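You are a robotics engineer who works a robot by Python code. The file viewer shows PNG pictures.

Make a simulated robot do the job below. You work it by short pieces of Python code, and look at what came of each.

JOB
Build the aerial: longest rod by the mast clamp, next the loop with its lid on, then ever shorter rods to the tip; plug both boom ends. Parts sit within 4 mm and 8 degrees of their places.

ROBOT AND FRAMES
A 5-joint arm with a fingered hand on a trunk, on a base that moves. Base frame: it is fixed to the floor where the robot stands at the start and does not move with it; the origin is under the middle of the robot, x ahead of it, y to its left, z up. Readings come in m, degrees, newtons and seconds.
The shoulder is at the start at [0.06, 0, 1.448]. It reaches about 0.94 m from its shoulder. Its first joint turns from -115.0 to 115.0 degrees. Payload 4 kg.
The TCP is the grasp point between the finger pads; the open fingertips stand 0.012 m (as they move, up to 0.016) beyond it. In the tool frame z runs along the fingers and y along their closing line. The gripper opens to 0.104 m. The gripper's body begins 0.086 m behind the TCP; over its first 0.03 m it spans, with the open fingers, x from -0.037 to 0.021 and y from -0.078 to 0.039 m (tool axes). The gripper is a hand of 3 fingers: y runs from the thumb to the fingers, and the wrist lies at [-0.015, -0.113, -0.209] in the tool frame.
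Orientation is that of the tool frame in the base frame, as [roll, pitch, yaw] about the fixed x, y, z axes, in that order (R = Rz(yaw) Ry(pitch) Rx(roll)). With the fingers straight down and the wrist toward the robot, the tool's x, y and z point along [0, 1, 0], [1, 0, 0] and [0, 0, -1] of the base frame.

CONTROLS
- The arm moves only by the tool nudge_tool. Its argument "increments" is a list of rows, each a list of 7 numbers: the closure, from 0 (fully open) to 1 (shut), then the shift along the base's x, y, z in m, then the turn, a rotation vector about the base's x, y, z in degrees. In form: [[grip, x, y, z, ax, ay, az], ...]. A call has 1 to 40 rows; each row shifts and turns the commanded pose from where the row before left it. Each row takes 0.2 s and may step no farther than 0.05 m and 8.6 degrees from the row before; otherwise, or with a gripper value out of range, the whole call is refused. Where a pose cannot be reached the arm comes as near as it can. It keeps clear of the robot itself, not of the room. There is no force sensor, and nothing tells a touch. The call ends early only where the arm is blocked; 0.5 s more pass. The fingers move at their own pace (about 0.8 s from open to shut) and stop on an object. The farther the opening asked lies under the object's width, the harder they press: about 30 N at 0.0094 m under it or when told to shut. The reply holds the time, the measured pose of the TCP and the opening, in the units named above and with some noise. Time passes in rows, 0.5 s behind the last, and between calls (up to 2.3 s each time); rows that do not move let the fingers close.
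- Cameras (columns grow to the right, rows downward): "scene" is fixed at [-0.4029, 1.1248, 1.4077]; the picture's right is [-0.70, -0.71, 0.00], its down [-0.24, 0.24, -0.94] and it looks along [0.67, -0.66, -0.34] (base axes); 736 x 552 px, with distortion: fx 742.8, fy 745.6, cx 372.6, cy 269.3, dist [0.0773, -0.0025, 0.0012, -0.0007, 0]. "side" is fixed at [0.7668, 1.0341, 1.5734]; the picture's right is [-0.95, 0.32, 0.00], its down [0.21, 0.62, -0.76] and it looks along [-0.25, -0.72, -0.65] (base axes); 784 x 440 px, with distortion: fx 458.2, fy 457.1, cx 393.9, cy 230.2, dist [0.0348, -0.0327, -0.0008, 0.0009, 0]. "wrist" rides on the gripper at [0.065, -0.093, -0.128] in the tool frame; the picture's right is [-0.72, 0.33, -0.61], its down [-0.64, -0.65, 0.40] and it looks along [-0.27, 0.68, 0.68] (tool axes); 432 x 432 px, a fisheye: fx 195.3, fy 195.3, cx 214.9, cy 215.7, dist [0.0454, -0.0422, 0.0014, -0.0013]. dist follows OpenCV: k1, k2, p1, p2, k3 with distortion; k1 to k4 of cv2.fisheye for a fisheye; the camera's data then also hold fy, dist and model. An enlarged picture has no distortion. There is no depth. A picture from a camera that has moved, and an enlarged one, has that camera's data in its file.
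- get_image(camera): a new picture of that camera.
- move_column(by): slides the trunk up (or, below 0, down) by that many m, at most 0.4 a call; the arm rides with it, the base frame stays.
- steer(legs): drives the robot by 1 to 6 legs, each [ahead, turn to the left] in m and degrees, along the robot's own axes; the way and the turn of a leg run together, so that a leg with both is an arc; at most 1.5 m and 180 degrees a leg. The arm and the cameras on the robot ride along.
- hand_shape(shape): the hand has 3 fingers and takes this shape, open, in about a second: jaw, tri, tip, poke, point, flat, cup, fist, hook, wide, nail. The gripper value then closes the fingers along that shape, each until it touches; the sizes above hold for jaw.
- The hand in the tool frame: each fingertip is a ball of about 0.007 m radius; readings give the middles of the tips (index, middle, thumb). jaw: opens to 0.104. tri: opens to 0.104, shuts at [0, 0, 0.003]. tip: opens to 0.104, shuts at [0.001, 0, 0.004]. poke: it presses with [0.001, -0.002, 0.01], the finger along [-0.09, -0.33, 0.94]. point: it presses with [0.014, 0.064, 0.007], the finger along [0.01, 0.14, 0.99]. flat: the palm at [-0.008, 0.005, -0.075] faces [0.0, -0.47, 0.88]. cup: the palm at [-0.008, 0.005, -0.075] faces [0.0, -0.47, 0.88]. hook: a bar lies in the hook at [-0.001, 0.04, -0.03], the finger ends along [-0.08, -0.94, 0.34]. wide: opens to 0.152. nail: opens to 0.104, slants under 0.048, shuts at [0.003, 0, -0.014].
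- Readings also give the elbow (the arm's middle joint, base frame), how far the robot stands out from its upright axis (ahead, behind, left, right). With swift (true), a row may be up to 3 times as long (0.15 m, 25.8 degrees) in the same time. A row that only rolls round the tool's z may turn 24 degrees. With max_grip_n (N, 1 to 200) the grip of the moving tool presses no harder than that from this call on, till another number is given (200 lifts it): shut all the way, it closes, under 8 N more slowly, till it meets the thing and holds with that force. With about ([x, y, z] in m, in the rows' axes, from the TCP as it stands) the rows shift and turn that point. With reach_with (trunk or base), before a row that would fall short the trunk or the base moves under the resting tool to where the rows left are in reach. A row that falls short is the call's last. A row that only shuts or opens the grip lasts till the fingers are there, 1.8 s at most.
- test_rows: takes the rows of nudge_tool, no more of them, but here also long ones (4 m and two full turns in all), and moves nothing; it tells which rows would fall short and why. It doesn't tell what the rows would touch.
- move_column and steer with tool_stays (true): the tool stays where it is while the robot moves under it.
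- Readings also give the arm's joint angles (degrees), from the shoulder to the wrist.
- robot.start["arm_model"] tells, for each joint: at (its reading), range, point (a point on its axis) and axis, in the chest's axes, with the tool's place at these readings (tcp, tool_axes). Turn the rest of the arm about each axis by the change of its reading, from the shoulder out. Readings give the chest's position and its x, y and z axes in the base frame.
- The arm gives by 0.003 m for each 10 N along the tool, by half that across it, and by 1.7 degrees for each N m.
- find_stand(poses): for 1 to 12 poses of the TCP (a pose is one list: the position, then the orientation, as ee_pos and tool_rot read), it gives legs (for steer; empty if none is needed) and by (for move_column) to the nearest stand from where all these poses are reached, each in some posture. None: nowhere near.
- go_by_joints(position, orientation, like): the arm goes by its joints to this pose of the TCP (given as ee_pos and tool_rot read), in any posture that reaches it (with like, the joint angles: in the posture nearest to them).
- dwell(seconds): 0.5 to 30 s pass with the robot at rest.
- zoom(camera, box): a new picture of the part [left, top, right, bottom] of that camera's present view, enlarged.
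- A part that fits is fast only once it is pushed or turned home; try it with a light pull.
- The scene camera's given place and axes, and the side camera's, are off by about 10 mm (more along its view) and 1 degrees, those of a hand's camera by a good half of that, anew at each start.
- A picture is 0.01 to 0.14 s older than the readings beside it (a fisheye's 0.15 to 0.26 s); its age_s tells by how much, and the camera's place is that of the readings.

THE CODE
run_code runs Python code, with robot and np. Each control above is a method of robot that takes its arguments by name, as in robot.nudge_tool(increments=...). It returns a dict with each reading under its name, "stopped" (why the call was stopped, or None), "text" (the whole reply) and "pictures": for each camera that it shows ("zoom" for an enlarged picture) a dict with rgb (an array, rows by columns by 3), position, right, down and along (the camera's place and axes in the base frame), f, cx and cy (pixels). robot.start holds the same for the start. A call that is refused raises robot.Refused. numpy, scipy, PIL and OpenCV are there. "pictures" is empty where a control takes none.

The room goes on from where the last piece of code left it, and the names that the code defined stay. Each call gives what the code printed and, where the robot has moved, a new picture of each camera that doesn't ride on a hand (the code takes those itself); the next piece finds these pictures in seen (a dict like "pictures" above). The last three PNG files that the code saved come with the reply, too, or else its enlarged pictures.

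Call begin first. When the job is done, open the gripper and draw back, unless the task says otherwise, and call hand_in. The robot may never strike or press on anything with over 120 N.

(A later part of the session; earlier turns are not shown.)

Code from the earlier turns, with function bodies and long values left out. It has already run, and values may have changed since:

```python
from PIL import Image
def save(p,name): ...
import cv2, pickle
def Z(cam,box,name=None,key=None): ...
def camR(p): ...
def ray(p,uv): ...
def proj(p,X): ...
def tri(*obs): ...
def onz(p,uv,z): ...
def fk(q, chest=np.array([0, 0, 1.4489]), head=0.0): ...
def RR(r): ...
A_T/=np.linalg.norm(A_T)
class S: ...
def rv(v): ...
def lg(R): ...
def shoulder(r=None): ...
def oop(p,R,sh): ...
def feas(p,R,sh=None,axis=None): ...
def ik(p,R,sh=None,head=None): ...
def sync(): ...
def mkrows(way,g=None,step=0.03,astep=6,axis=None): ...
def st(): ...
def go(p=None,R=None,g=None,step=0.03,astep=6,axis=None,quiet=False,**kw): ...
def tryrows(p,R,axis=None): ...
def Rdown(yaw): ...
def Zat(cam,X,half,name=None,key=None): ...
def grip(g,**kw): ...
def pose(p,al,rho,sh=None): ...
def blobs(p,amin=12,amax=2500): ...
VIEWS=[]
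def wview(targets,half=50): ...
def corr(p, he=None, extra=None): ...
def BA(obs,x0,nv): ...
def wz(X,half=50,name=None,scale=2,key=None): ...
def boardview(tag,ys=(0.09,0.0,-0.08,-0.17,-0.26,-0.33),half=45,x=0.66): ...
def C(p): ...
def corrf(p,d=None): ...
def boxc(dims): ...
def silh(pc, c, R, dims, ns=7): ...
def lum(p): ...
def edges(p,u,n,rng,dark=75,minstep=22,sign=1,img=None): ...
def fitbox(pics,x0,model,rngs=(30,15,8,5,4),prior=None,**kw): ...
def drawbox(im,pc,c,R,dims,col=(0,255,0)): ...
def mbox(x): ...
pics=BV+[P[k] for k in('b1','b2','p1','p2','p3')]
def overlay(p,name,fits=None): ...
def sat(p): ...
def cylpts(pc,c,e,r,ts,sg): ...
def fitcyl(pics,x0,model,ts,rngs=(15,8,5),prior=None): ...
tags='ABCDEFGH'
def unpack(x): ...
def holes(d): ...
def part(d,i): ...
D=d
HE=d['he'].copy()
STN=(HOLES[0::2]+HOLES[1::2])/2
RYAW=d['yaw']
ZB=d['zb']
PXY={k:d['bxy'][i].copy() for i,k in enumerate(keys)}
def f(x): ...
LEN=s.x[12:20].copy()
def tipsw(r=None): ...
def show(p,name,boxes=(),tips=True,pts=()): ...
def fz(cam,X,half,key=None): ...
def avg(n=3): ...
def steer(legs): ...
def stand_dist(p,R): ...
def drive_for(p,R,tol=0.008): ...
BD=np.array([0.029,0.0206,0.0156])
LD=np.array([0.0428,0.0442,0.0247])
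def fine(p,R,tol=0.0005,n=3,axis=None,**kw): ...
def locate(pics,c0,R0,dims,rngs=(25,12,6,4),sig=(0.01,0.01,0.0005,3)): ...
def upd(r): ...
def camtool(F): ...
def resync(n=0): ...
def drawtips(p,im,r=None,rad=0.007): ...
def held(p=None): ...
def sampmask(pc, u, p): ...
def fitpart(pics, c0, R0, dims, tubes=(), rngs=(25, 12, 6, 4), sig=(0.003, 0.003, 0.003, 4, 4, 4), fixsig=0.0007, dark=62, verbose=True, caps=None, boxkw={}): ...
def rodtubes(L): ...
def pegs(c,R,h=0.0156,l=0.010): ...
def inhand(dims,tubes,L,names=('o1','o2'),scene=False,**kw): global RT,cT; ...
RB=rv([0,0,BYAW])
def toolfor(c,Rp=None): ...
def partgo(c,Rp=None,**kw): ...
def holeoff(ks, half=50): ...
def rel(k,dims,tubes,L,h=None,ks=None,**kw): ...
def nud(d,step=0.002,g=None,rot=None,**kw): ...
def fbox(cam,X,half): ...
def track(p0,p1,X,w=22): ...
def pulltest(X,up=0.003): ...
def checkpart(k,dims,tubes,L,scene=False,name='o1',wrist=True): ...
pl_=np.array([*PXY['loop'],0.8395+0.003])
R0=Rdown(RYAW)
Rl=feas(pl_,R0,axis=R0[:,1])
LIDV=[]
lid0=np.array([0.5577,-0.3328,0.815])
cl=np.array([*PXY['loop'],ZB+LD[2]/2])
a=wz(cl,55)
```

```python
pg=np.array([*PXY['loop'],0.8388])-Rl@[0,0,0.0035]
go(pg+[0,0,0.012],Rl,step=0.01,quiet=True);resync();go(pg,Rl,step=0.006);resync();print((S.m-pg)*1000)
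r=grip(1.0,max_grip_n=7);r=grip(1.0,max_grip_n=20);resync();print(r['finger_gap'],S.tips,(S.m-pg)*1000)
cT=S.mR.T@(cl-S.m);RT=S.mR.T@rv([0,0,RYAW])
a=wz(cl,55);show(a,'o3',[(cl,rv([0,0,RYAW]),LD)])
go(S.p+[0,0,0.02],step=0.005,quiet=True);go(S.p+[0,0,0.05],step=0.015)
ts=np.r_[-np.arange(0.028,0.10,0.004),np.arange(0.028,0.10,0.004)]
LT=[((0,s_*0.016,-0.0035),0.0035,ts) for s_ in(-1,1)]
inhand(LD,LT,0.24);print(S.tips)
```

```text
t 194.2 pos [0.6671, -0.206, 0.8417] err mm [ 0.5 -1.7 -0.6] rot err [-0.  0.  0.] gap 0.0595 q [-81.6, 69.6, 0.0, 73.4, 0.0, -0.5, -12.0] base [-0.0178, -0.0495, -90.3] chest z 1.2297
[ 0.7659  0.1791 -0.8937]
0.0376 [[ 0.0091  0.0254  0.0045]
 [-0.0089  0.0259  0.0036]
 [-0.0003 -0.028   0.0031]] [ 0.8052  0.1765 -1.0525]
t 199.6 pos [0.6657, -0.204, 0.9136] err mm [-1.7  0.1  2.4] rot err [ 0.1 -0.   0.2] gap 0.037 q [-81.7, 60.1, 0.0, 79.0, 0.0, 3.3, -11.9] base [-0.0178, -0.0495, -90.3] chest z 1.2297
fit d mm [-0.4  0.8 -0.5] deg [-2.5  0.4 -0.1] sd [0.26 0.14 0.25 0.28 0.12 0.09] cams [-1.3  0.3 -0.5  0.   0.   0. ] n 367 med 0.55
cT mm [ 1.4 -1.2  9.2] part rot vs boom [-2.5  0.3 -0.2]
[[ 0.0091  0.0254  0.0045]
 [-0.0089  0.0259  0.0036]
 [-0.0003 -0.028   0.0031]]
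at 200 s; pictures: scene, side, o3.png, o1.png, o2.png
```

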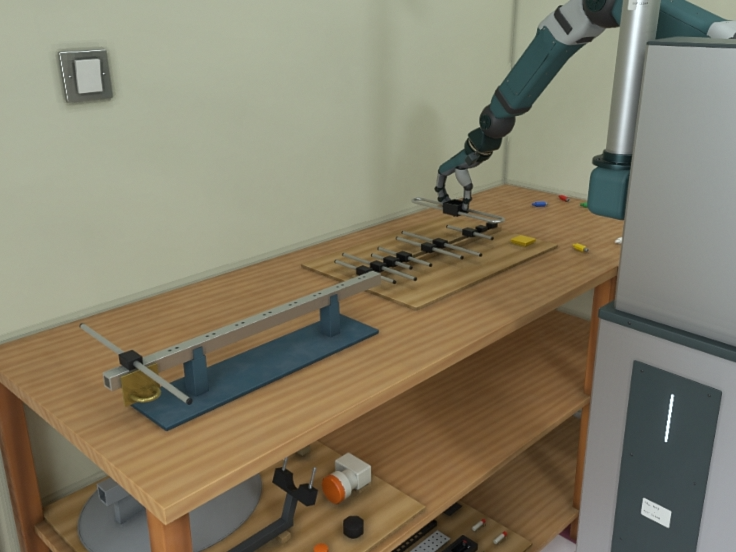

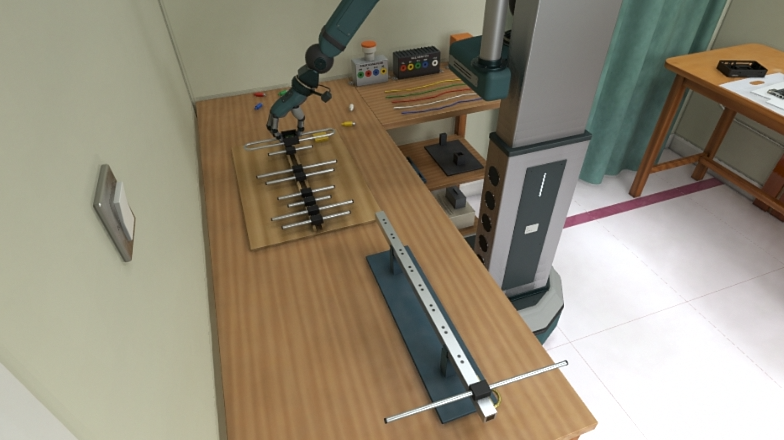

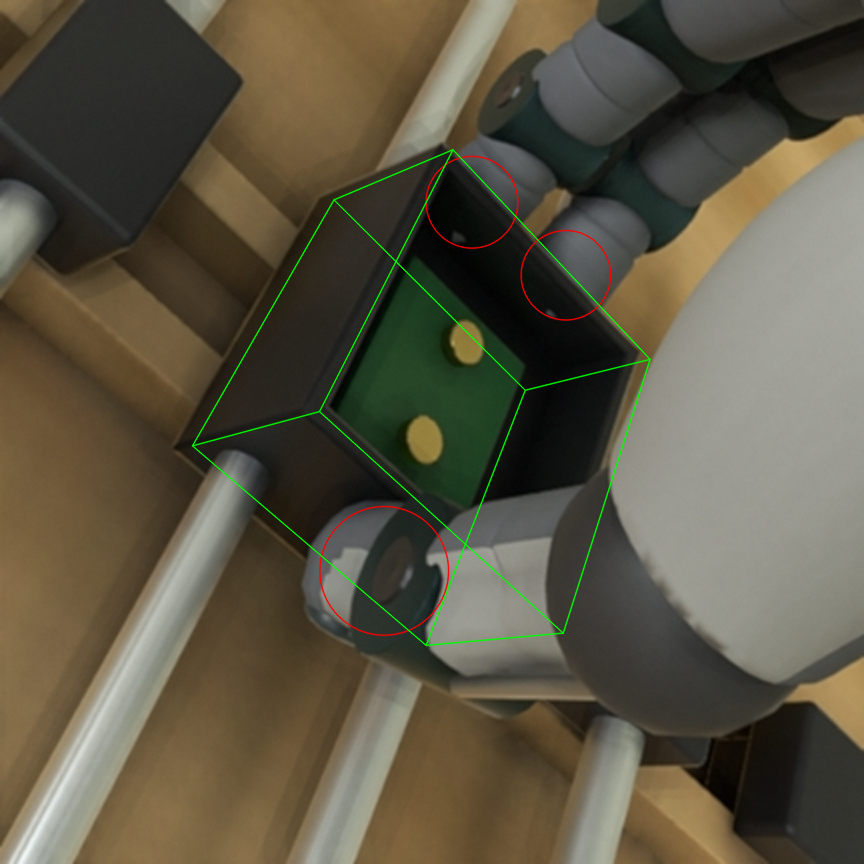

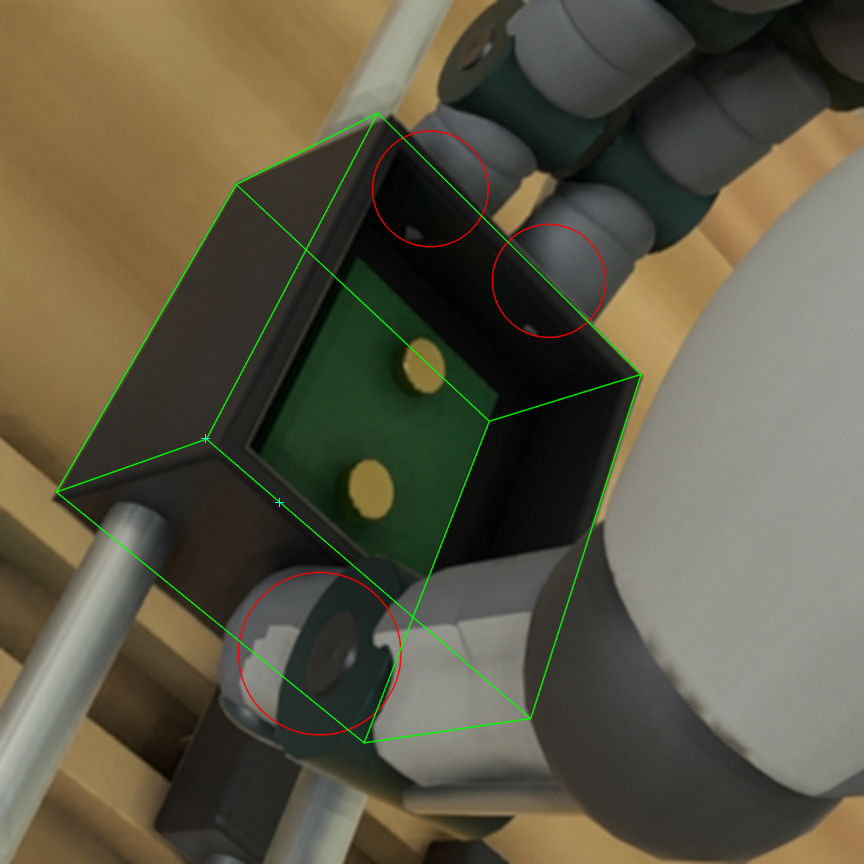

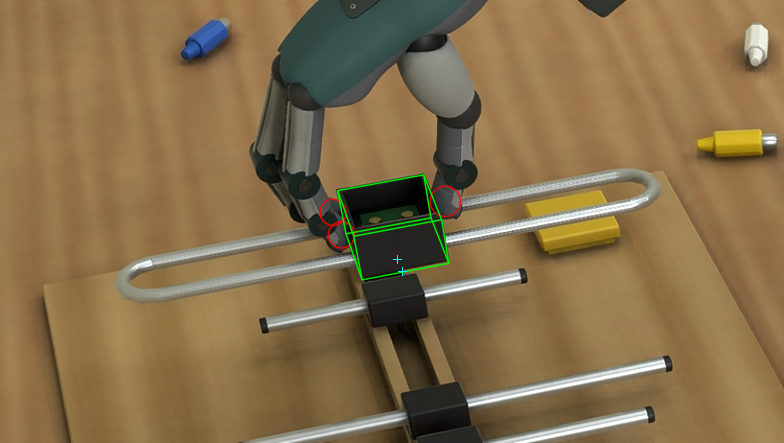

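```python
def withex(p):
    q=corr(p,HE,D['ex'][len(VIEWS)+tags.index(p['tag'])]);q['cam']='raw';return q
_C=C
def C(p):
    if p.get('cam')=='raw':return p
    return corr(p) if (p.get('cam')=='wrist' or p.get('model')=='fisheye') else corrf(p)
picsx=[withex(p) for p in pics]
for sgn in(-1,1):
    m=lambda x:(np.array([PXY['loop'][0],x[0],x[1]]),rv([0,0,x[2]])@np.array([1,0,0.]),x[3])
    print(fitcyl(picsx,[PXY['loop'][1]+sgn*0.016,0.829,1,0.0035],m,np.r_[-np.linspace(0.03,0.08,10),np.linspace(0.03,0.08,10)],rngs=(10,6,4)))
print(fitbox(picsx,[*PXY['loop'],0.8447,1,*LD],mbox,rngs=(10,6,4),dark=70))
print(fitbox(picsx,[*PXY[3],0.8356,1,*BD],mbox,rngs=(10,6,4),dark=70))
def yel(p):
    if 'Y' not in p:
        a=np.asarray(p['rgb']).astype(np.float32);p['Y']=cv2.GaussianBlur(255*a[...,2]/(a[...,1]+5),(0,0),1.0)
    return p['Y']
for z in LIDV:z['L']=yel(z)
lidfit=fitbox(LIDV,[0.5577,-0.3328,0.819,5,0.044,0.044,0.006],mbox,rngs=(40,25,10,6,4),dark=100,minstep=25);print(lidfit)
Image.fromarray(np.hstack([cv2.resize(show(z,None,[mbox(lidfit[0])],tips=False),(600,600)) for z in LIDV])).save('o1.png')
```

```text
(array([-0.2207,  0.8282,  0.9998,  0.0034]), 22, 0.48110704692649925, 532)
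(array([-0.1887,  0.8282,  1.0023,  0.0034]), 21, 0.5056645676421809, 568)
(array([ 0.6667, -0.2048,  0.8446,  0.9051,  0.0428,  0.0443,  0.0246]), 14, 0.6501925668024133, 496)
(array([ 0.6627, -0.0229,  0.8357,  1.1017,  0.0291,  0.0205,  0.016 ]), 11, 0.4493091271840716, 296)
(array([ 0.5573, -0.331 ,  0.8195,  0.9992,  0.045 ,  0.0441,  0.0046]), 3, 0.5589466328071834, 159)
at 200 s; pictures: o1.png
```

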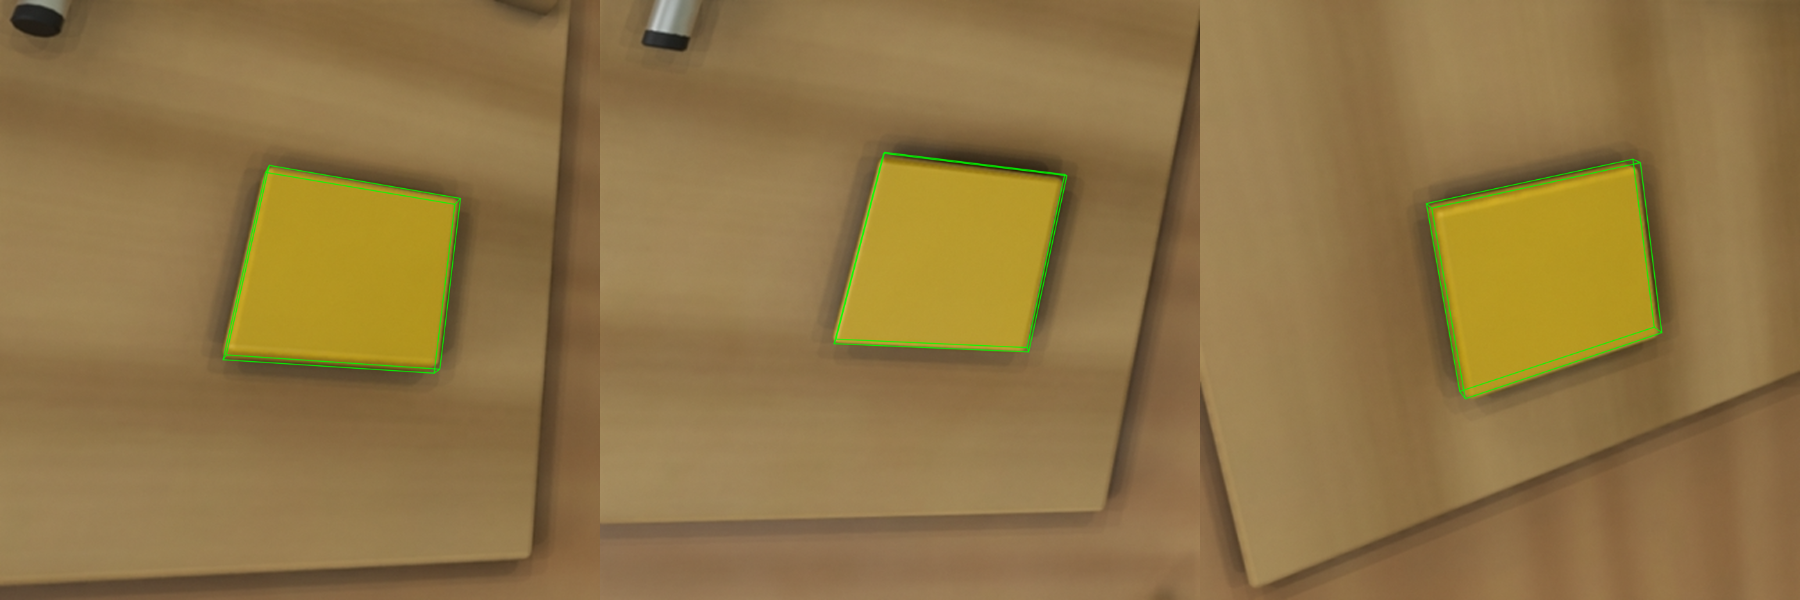

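```python
LT=[((0,s_*0.016,-0.0041),0.0034,ts) for s_ in(-1,1)]
def drive_for(p,R,tol=0.008):
    for i in range(3):
        t=stand_dist(p,R)
        if abs(t)<tol:break
        x,y,h=S.r['robot x, y, heading'];y1=y-t;x1=-0.012-0.014*y1
        if abs(t)>0.15:
            # mean heading that ends on the wished line
            hm=-90+np.degrees((x1-x)/t);hm=np.clip(hm,-91.5,-87);dh=float(np.clip(hm-h,-3,3))
            steer([[0,dh],[float(t),0]] if abs(dh)>0.6 else [[float(t),0]])
        else: steer([[float(t),0]])
    print('stand error',round(stand_dist(p,R),4))
go(S.p+[0,0,0.075],quiet=True)
inhand(LD,LT,0.24,scene=True)
ct=STN[1]+[0,0,LD[2]/2+0.0002]
p,R=toolfor(ct);a_=(R@A_T)[:2];a_/=np.linalg.norm(a_);print(np.degrees(np.arctan2(a_[1],a_[0])))
```

```text
fit d mm [ 0.8 -0.4 -0.5] deg [ 1.9  0.1 -0.3] sd [0.26 0.14 0.26 0.2  0.09 0.09] cams [-0.8  0.   0.  -0.8 -0.9  0.7] n 441 med 0.52
cT mm [ 1.  -0.4  9.8] part rot vs boom [-0.6  0.5 -0.5]
-7.144704048647712
at 202 s; pictures: scene, side, o1.png, o2.png, o3.png
```

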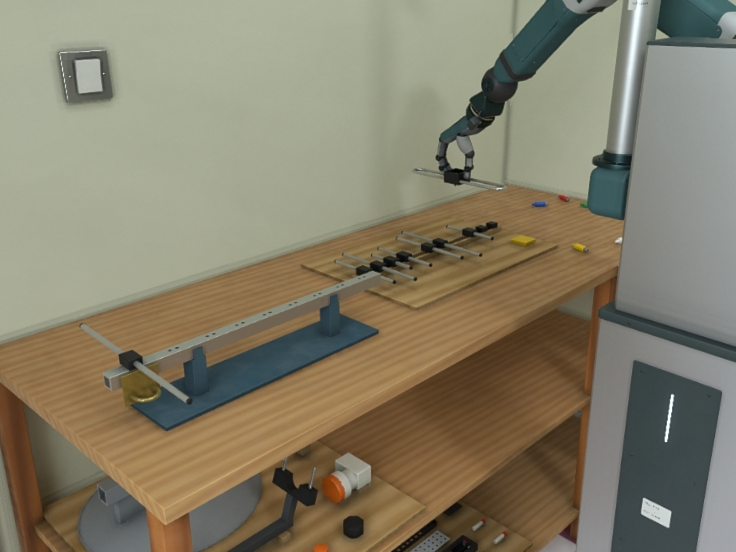

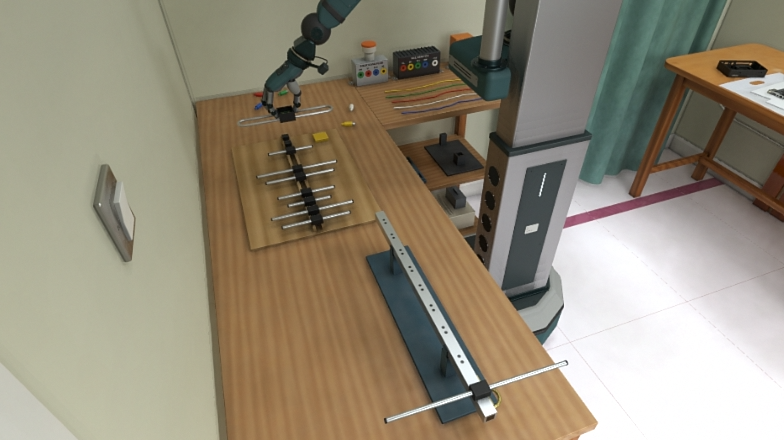

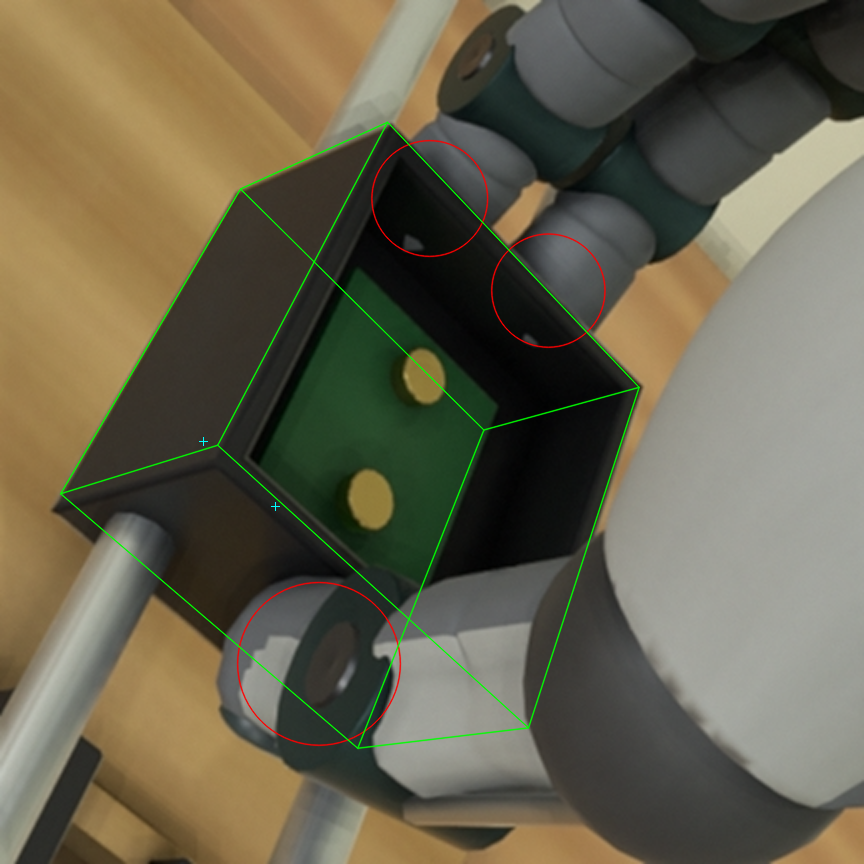

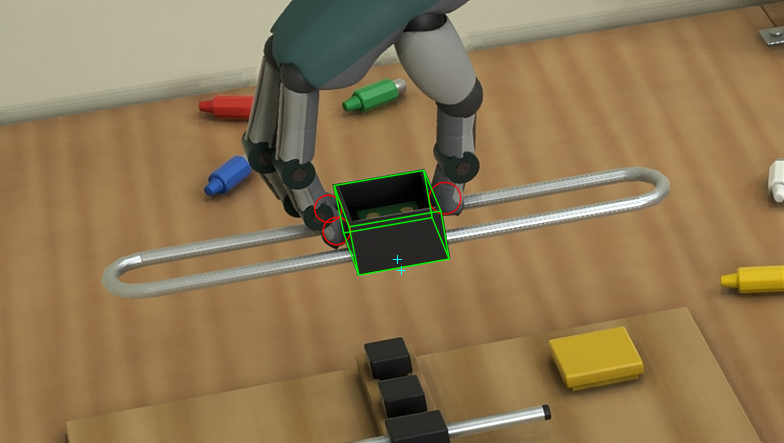

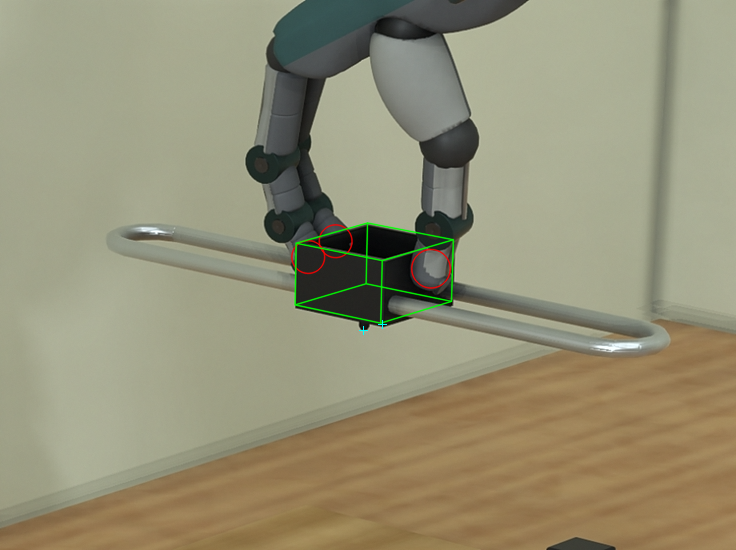

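```python
ps=[d_[1] for d_ in S.fitdata if d_[0]=='b'];c,R=held(ps[0])
for p_ in ps:print(p_['cam'])
m=lambda x:(c+x[:3],rv(x[3:6])@R,x[6:9])
o=fitbox(ps,[0,0,0,0,0,0,*LD],m,rngs=(15,10,6,4),dark=80,prior=lambda x:x[:6]/[.002,.002,.002,1,.3,.3]);print(o)
for dims_,tz in [(LD,-0.0041),(np.array([.044,.044,.026]),-0.0042),(np.array([.044,.044,.025]),-0.004),(np.array([.044,.044,.0255]),-0.0038)]:
    allp=list({id(d_[1]):d_[1] for d_ in S.fitdata}.values())
    fitpart(allp,c,R,dims_,[((0,s_*0.016,tz),0.0034,ts) for s_ in(-1,1)],dark=80)
```

```text
wrist
wrist
side
scene
(array([-0.0008, -0.0002, -0.0001,  0.6092,  0.2033,  0.1597,  0.044 ,  0.044 ,  0.0257]), 4, 0.25674226187436794, 172)
fit d mm [-0.2  0.1  0.1] deg [-0.  -0.   0.1] sd [0.26 0.13 0.26 0.2  0.09 0.09] cams [-0.6  0.1 -0.  -1.  -1.   0.5] n 443 med 0.52
fit d mm [-0.4 -0.3 -0.7] deg [-0.1  0.   0.1] sd [0.16 0.1  0.18 0.18 0.09 0.08] cams [-0.4 -0.3  0.4 -0.6 -0.9  1.2] n 453 med 0.45
fit d mm [-0.9  0.1  0. ] deg [-0.1 -0.   0.1] sd [0.18 0.11 0.22 0.2  0.09 0.09] cams [ 0.1 -0.1 -0.  -0.7 -0.8  0.6] n 453 med 0.49
fit d mm [-0.7 -0.1 -0.4] deg [ 0.1  0.1 -0.1] sd [0.17 0.1  0.2  0.19 0.09 0.09] cams [-0.3 -0.1  0.1 -0.7 -0.8  0.6] n 452 med 0.46
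at 202 s; pictures: none, as the robot has not moved
```

```python
LD=np.array([0.044,0.044,0.0258]);LT=[((0,s_*0.016,-0.0045),0.0034,ts) for s_ in(-1,1)]
ct=STN[1]+[0,0,LD[2]/2]
a_=np.r_[a_,0]
go(S.p-0.14*a_,quiet=True);resync()
drive_for(*toolfor(ct))
partgo(ct+[0,0,0.038]);
e=rel(1,LD,LT,0.24,dark=80)
```

```text
base [-0.0187, 0.7448, -90.4] tcp [0.526  0.6021 0.9863]
base [-0.0159, 0.7564, -90.4] tcp [0.5256 0.619  0.9867]
stand error -0.0006
t 211.1 pos [0.5164, 0.6385, 0.9532] err mm [0.2 0.4 0.4] rot err [-0.2 -0.   0.1] gap 0.0366 q [-83.1, 38.8, 0.0, 117.2, 0.0, -14.0, -11.1] base [-0.0159, 0.7563, -90.4] chest z 1.2299
fit d mm [-0.7 -0.6 -0.4] deg [-0.3 -0.7  0.9] sd [0.17 0.1  0.19 0.23 0.33 0.19] cams [ 0.  -0.4 -0.   0.   0.   0. ] n 347 med 0.32
cT mm [ 0.5 -1.2 10.2] part rot vs boom [-0.5 -0.6  1.1]
holes [(np.int64(6), [1.1, -0.3]), (np.int64(7), [1.1, -0.3]), (np.int64(8), [1.1, -0.9]), (np.int64(9), [1.1, -0.9])]
peg tips minus holes mm: wrist [-0.9  1.2 31.3] side [ 0.2  0.2 31.2] gap 0.0366 [ 0.0083  0.0259  0.0043  0.0002 -0.0273  0.0026]
at 212 s; pictures: scene, side, o1.png, o2.png
```

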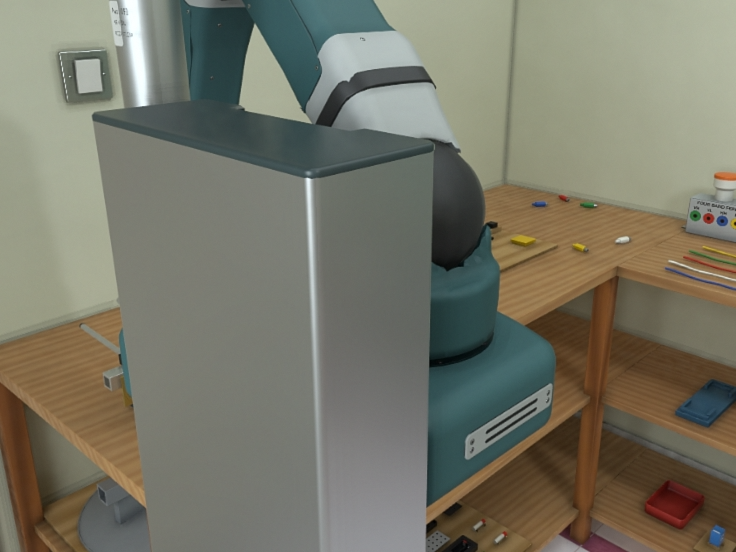

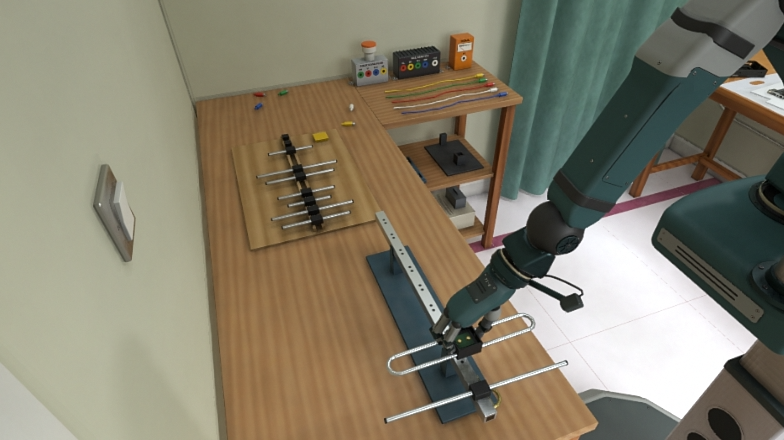

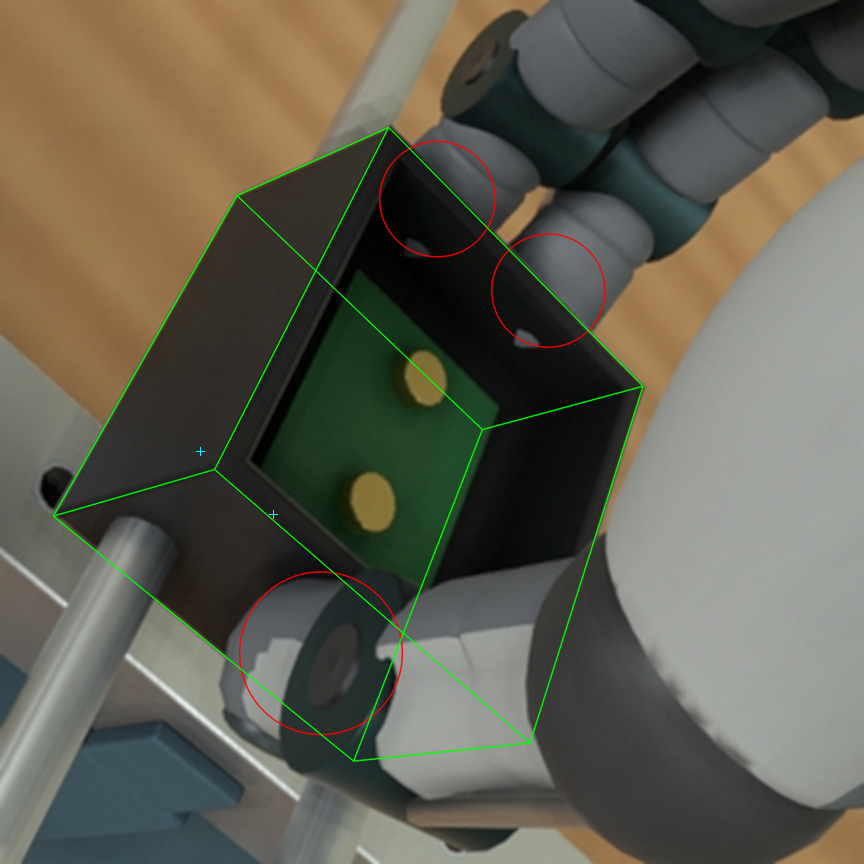

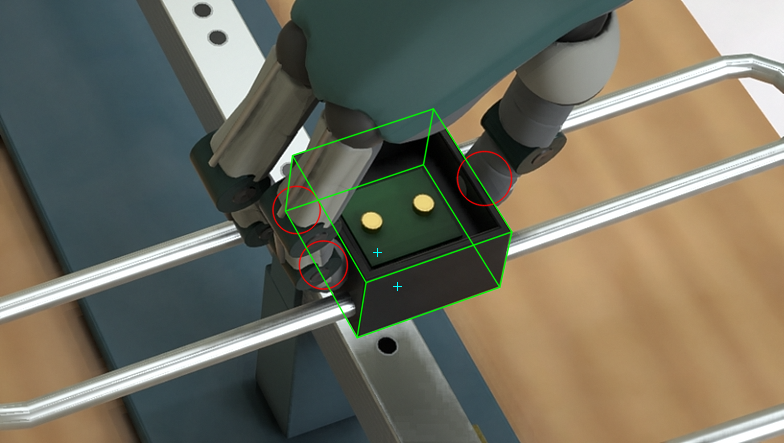

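```python
def rel(k,dims,tubes,L,ks=None,**kw):
    ps=inhand(dims,tubes,L,**kw);c,R=held(ps[0]);off=holeoff(ks or [min(k+1,8),k])
    pg=np.mean(pegs(c,R,dims[2],0.008),0);e=pg-(STN[k]+off)
    cs=c+S.fitx[6:9];es=np.mean(pegs(cs,R,dims[2],0.008),0)-STN[k]
    print('peg tips minus holes mm: wrist',(e*1000).round(1),'side',(es*1000).round(1),'gap',S.r['finger_gap'])
    S.erot=lg(R@RB.T)
    return 0.35*e+0.65*es
partgo(ct+[0,0,0.012],step=0.01)
e=rel(1,LD,LT,0.24,dark=80);print(e)
```

```text
t 212.7 pos [0.5177, 0.6378, 0.9264] err mm [ 0.6 -0.8 -0.8] rot err [-0.2  0.1 -0. ] gap 0.0366 q [-83.0, 43.1, 0.0, 115.4, 0.0, -15.8, -10.2] base [-0.0159, 0.7563, -90.4] chest z 1.2299
fit d mm [ 0.4 -0.2 -0.4] deg [-0.3  0.  -0. ] sd [0.17 0.1  0.21 0.24 0.36 0.2 ] cams [-0.1 -0.3 -0.1  0.   0.   0. ] n 369 med 0.4
cT mm [ 0.3 -0.8 10.7] part rot vs boom [-0.1  0.1  0.2]
holes [(np.int64(6), [-1.0, 0.4]), (np.int64(7), [-1.1, 0.5]), (np.int64(8), [-1.1, 0.4]), (np.int64(9), [-1.1, 0.4])]
peg tips minus holes mm: wrist [ 0.6 -2.2  1.3] side [-0.6 -2.1  1.3] gap 0.0366
[-0.0002 -0.0021  0.0013]
at 213 s; pictures: scene, side, o1.png, o2.png
```

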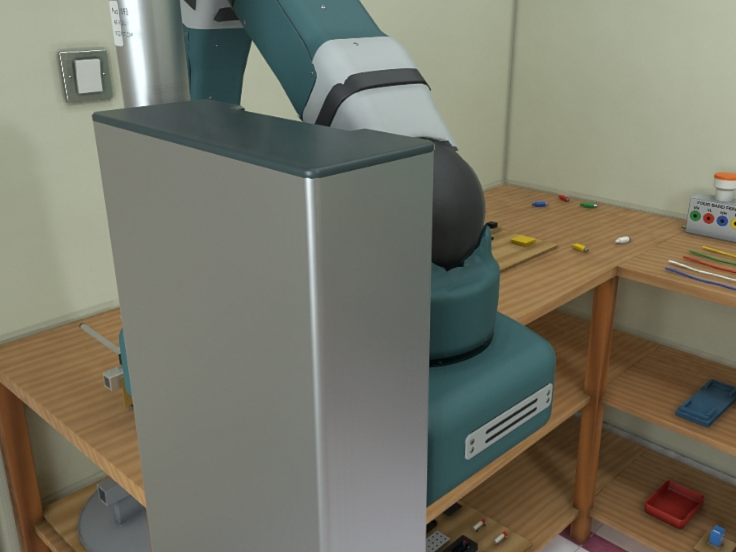

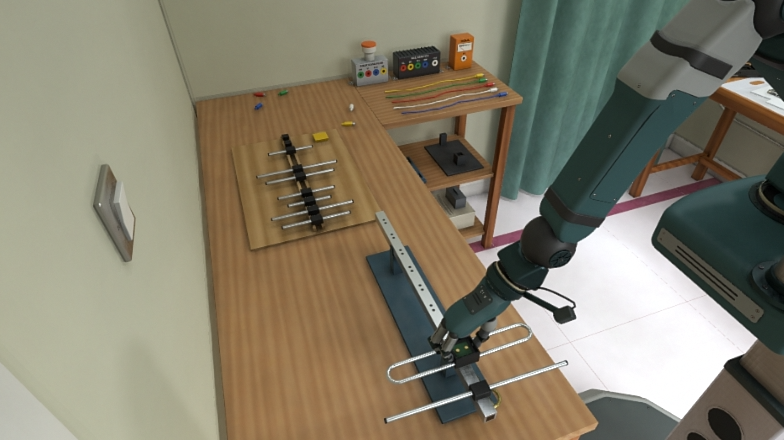

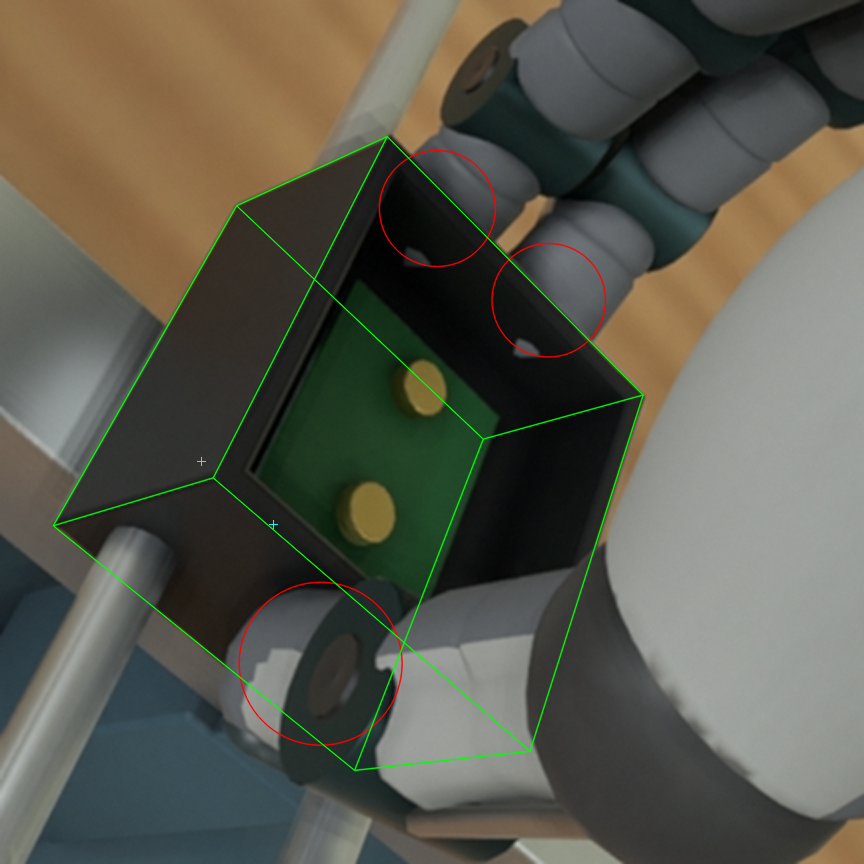

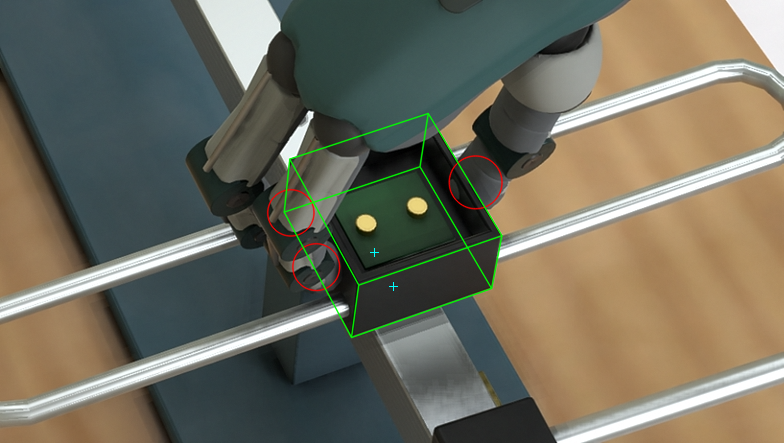

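```python
import io,contextlib
def quiet(f,*a,**k):
    with contextlib.redirect_stdout(io.StringIO()):return f(*a,**k)
def approach(k,dims,tubes,L,n=3,dz=0.002,**kw):
    es=[];rs=[]
    for i in range(n):
        if i:nud([0,0,-dz])
        e=quiet(rel,k,dims,tubes,L,**kw);es.append(e+[0,0,i*dz]);rs.append(S.erot);print('  e',(e*1000).round(1),'rot',S.erot.round(1),'gap',S.r['finger_gap'])
    e=np.mean(es,0)-[0,0,(n-1)*dz];S.erot=np.mean(rs,0);print('mean e',(e*1000).round(1),S.erot.round(1));return e
nud([0,0,0.005]);nud([0.0002,0.0014,0])
e=approach(1,LD,LT,0.24,dark=80)
```

```text
e [0.  0.2 7.7] rot [ 0.1 -0.  -0.2] gap 0.0366
  e [-0.3  1.2  5.7] rot [ 0.1  0.1 -0.2] gap 0.0366
  e [0.  0.6 3.1] rot [ 0.1  0.2 -0.3] gap 0.0366
mean e [-0.1  0.7  3.5] [ 0.1  0.1 -0.3]
at 217 s; pictures: scene, side, o1.png, o2.png
```

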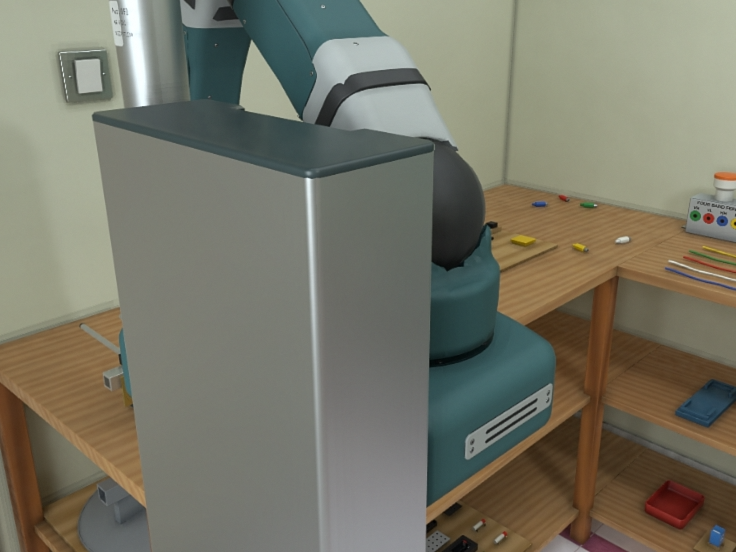

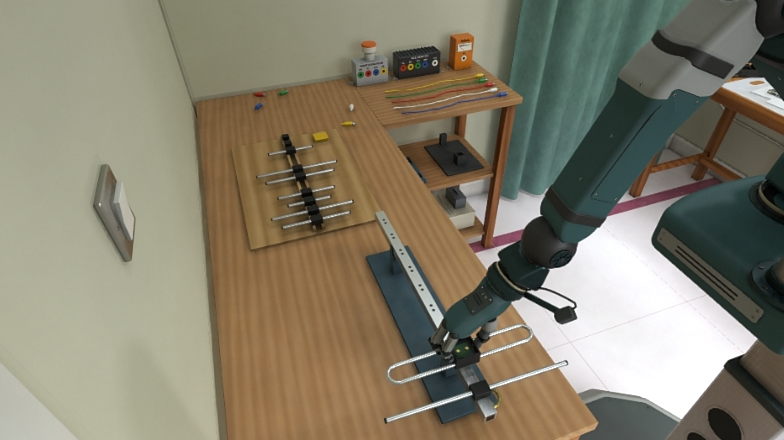

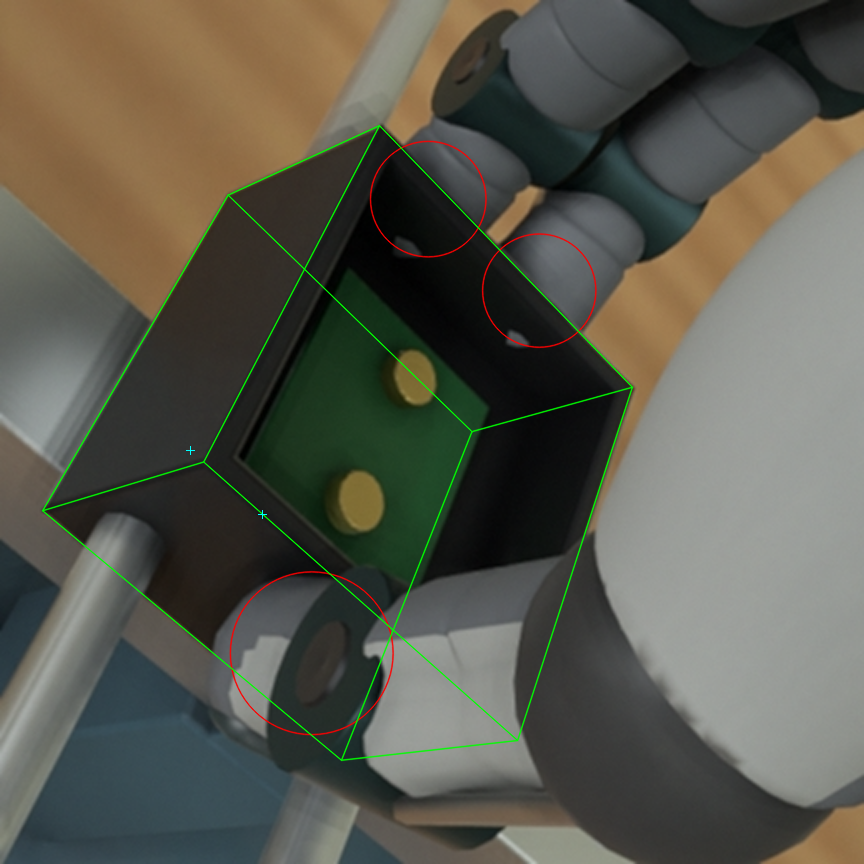

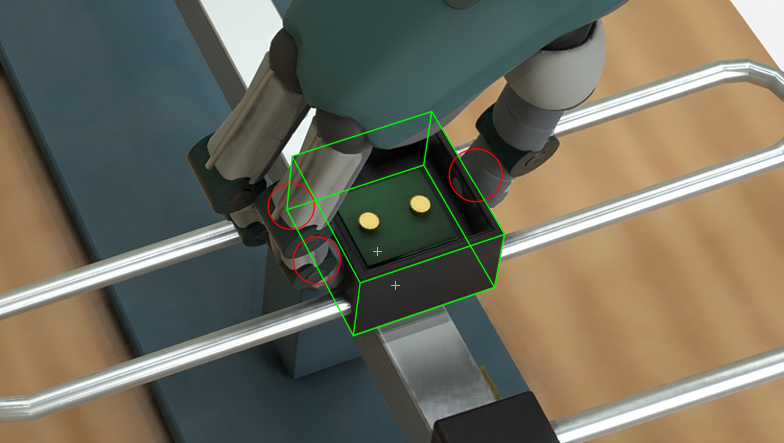

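```python
nud([0.0001,-0.0005,0]);nud([0,0,-0.0075]);e=rel(1,LD,LT,0.24,dark=80)
if e[2]<-0.002:
    nud([0,0,-0.005],step=0.0015);e=rel(1,LD,LT,0.24,dark=80)
```

```text
fit d mm [ 0.3 -0.2 -0.3] deg [-0.4 -0.6  0.2] sd [0.18 0.1  0.21 0.25 0.36 0.2 ] cams [ 0.2 -0.3 -0.2  0.   0.   0. ] n 368 med 0.42
cT mm [ 0.4 -0.7 10.8] part rot vs boom [-0.3 -0.3 -0.2]
holes [(np.int64(6), [-0.2, -0.4]), (np.int64(7), [-0.2, -0.4]), (np.int64(8), [-0.0, -0.8]), (np.int64(9), [-0.1, -0.8])]
peg tips minus holes mm: wrist [ 0.3  0.6 -4.2] side [ 0.3 -0.3 -4.3] gap 0.0366
fit d mm [-0.6  0.4  0.8] deg [ 0.2  1.  -0.5] sd [0.23 0.13 0.23 0.26 0.39 0.21] cams [-1.1 -0.2  0.4  0.   0.   0. ] n 339 med 0.42
cT mm [ 0.8 -1.3  9.9] part rot vs boom [-0.1  0.7 -0.7]
holes [(np.int64(6), [1.5, 0.1]), (np.int64(7), [1.5, 0.2]), (np.int64(8), [1.5, -0.1]), (np.int64(9), [1.5, -0.1])]
peg tips minus holes mm: wrist [ 0.1  0.2 -8.6] side [ 0.4  0.  -8.2] gap 0.0366
at 221 s; pictures: scene, side, o1.png, o2.png
```

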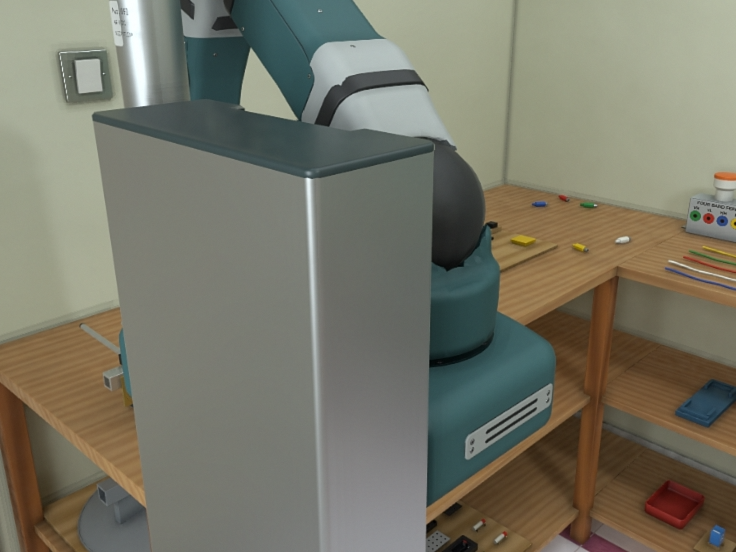

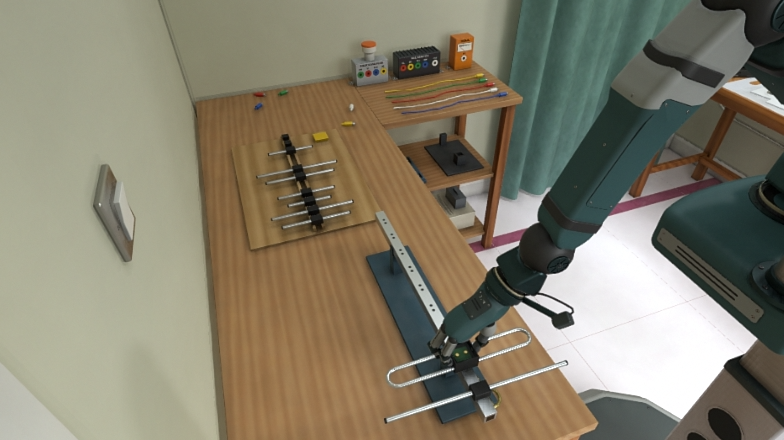

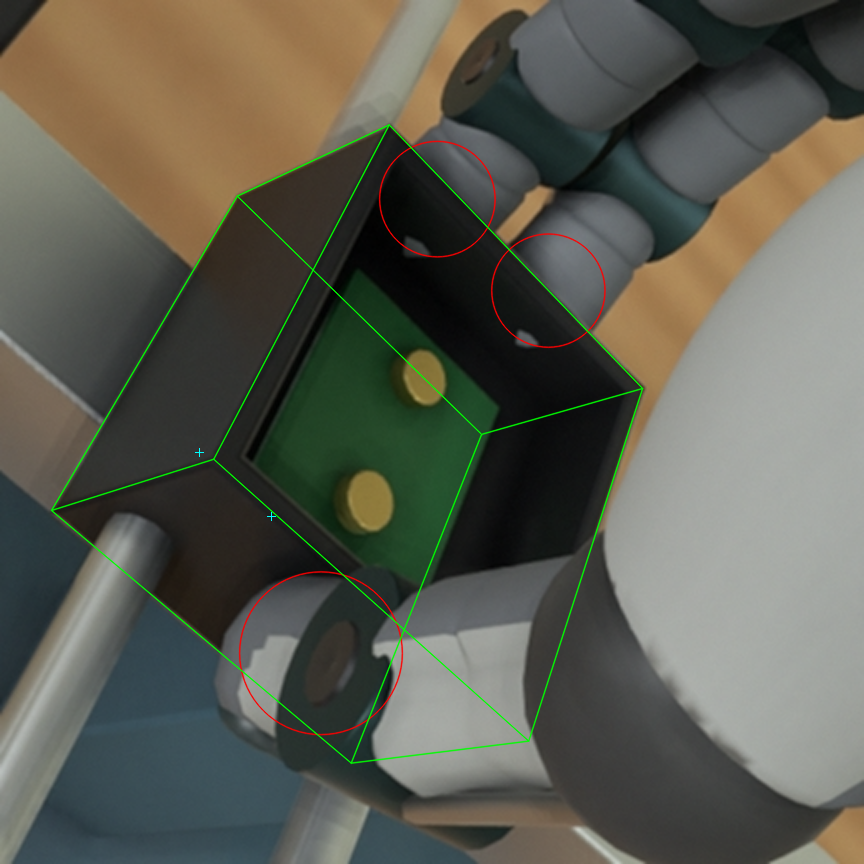

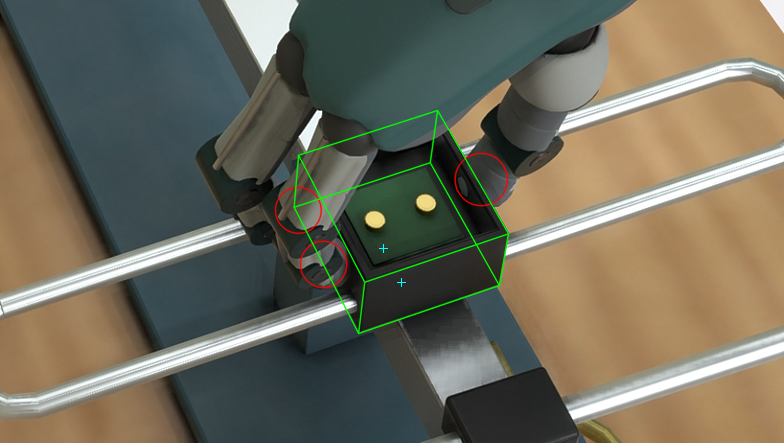

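```python
nud([0,0,-0.005],step=0.0015);e=rel(1,LD,LT,0.24,dark=80)
nud([0,0,0.0055],step=0.0015);resync()
c,R=held();X=c+R@[0.115,0,-0.0045]
p0,p1=pulltest(X,0.0035)
Image.fromarray(np.vstack([p0['rgb'],p1['rgb']])).save('o1.png')
```

```text
fit d mm [ 0.3 -0.1  0.6] deg [ 0.1  0.3 -0. ] sd [0.19 0.12 0.21 0.25 0.38 0.21] cams [-0.2  0.  -0.1  0.   0.   0. ] n 340 med 0.43
cT mm [ 0.6 -1.1  9.4] part rot vs boom [ 0.   0.7 -0.8]
holes [(np.int64(6), [0.9, -1.1]), (np.int64(7), [0.9, -1.3]), (np.int64(8), [0.9, -1.9]), (np.int64(9), [0.9, -2.0])]
peg tips minus holes mm: wrist [-0.4  2.  -7.7] side [ 0.3  0.5 -7.8] gap 0.0366
pull: px, rise mm, match (array([0.4, 1.6]), -0.79, 0.99) tcp [-1.1783  0.2635  4.5741]
back: (array([1.4, 3.4]), -1.75, 0.98)
at 226 s; pictures: scene, side, o2.png, o1.png
```

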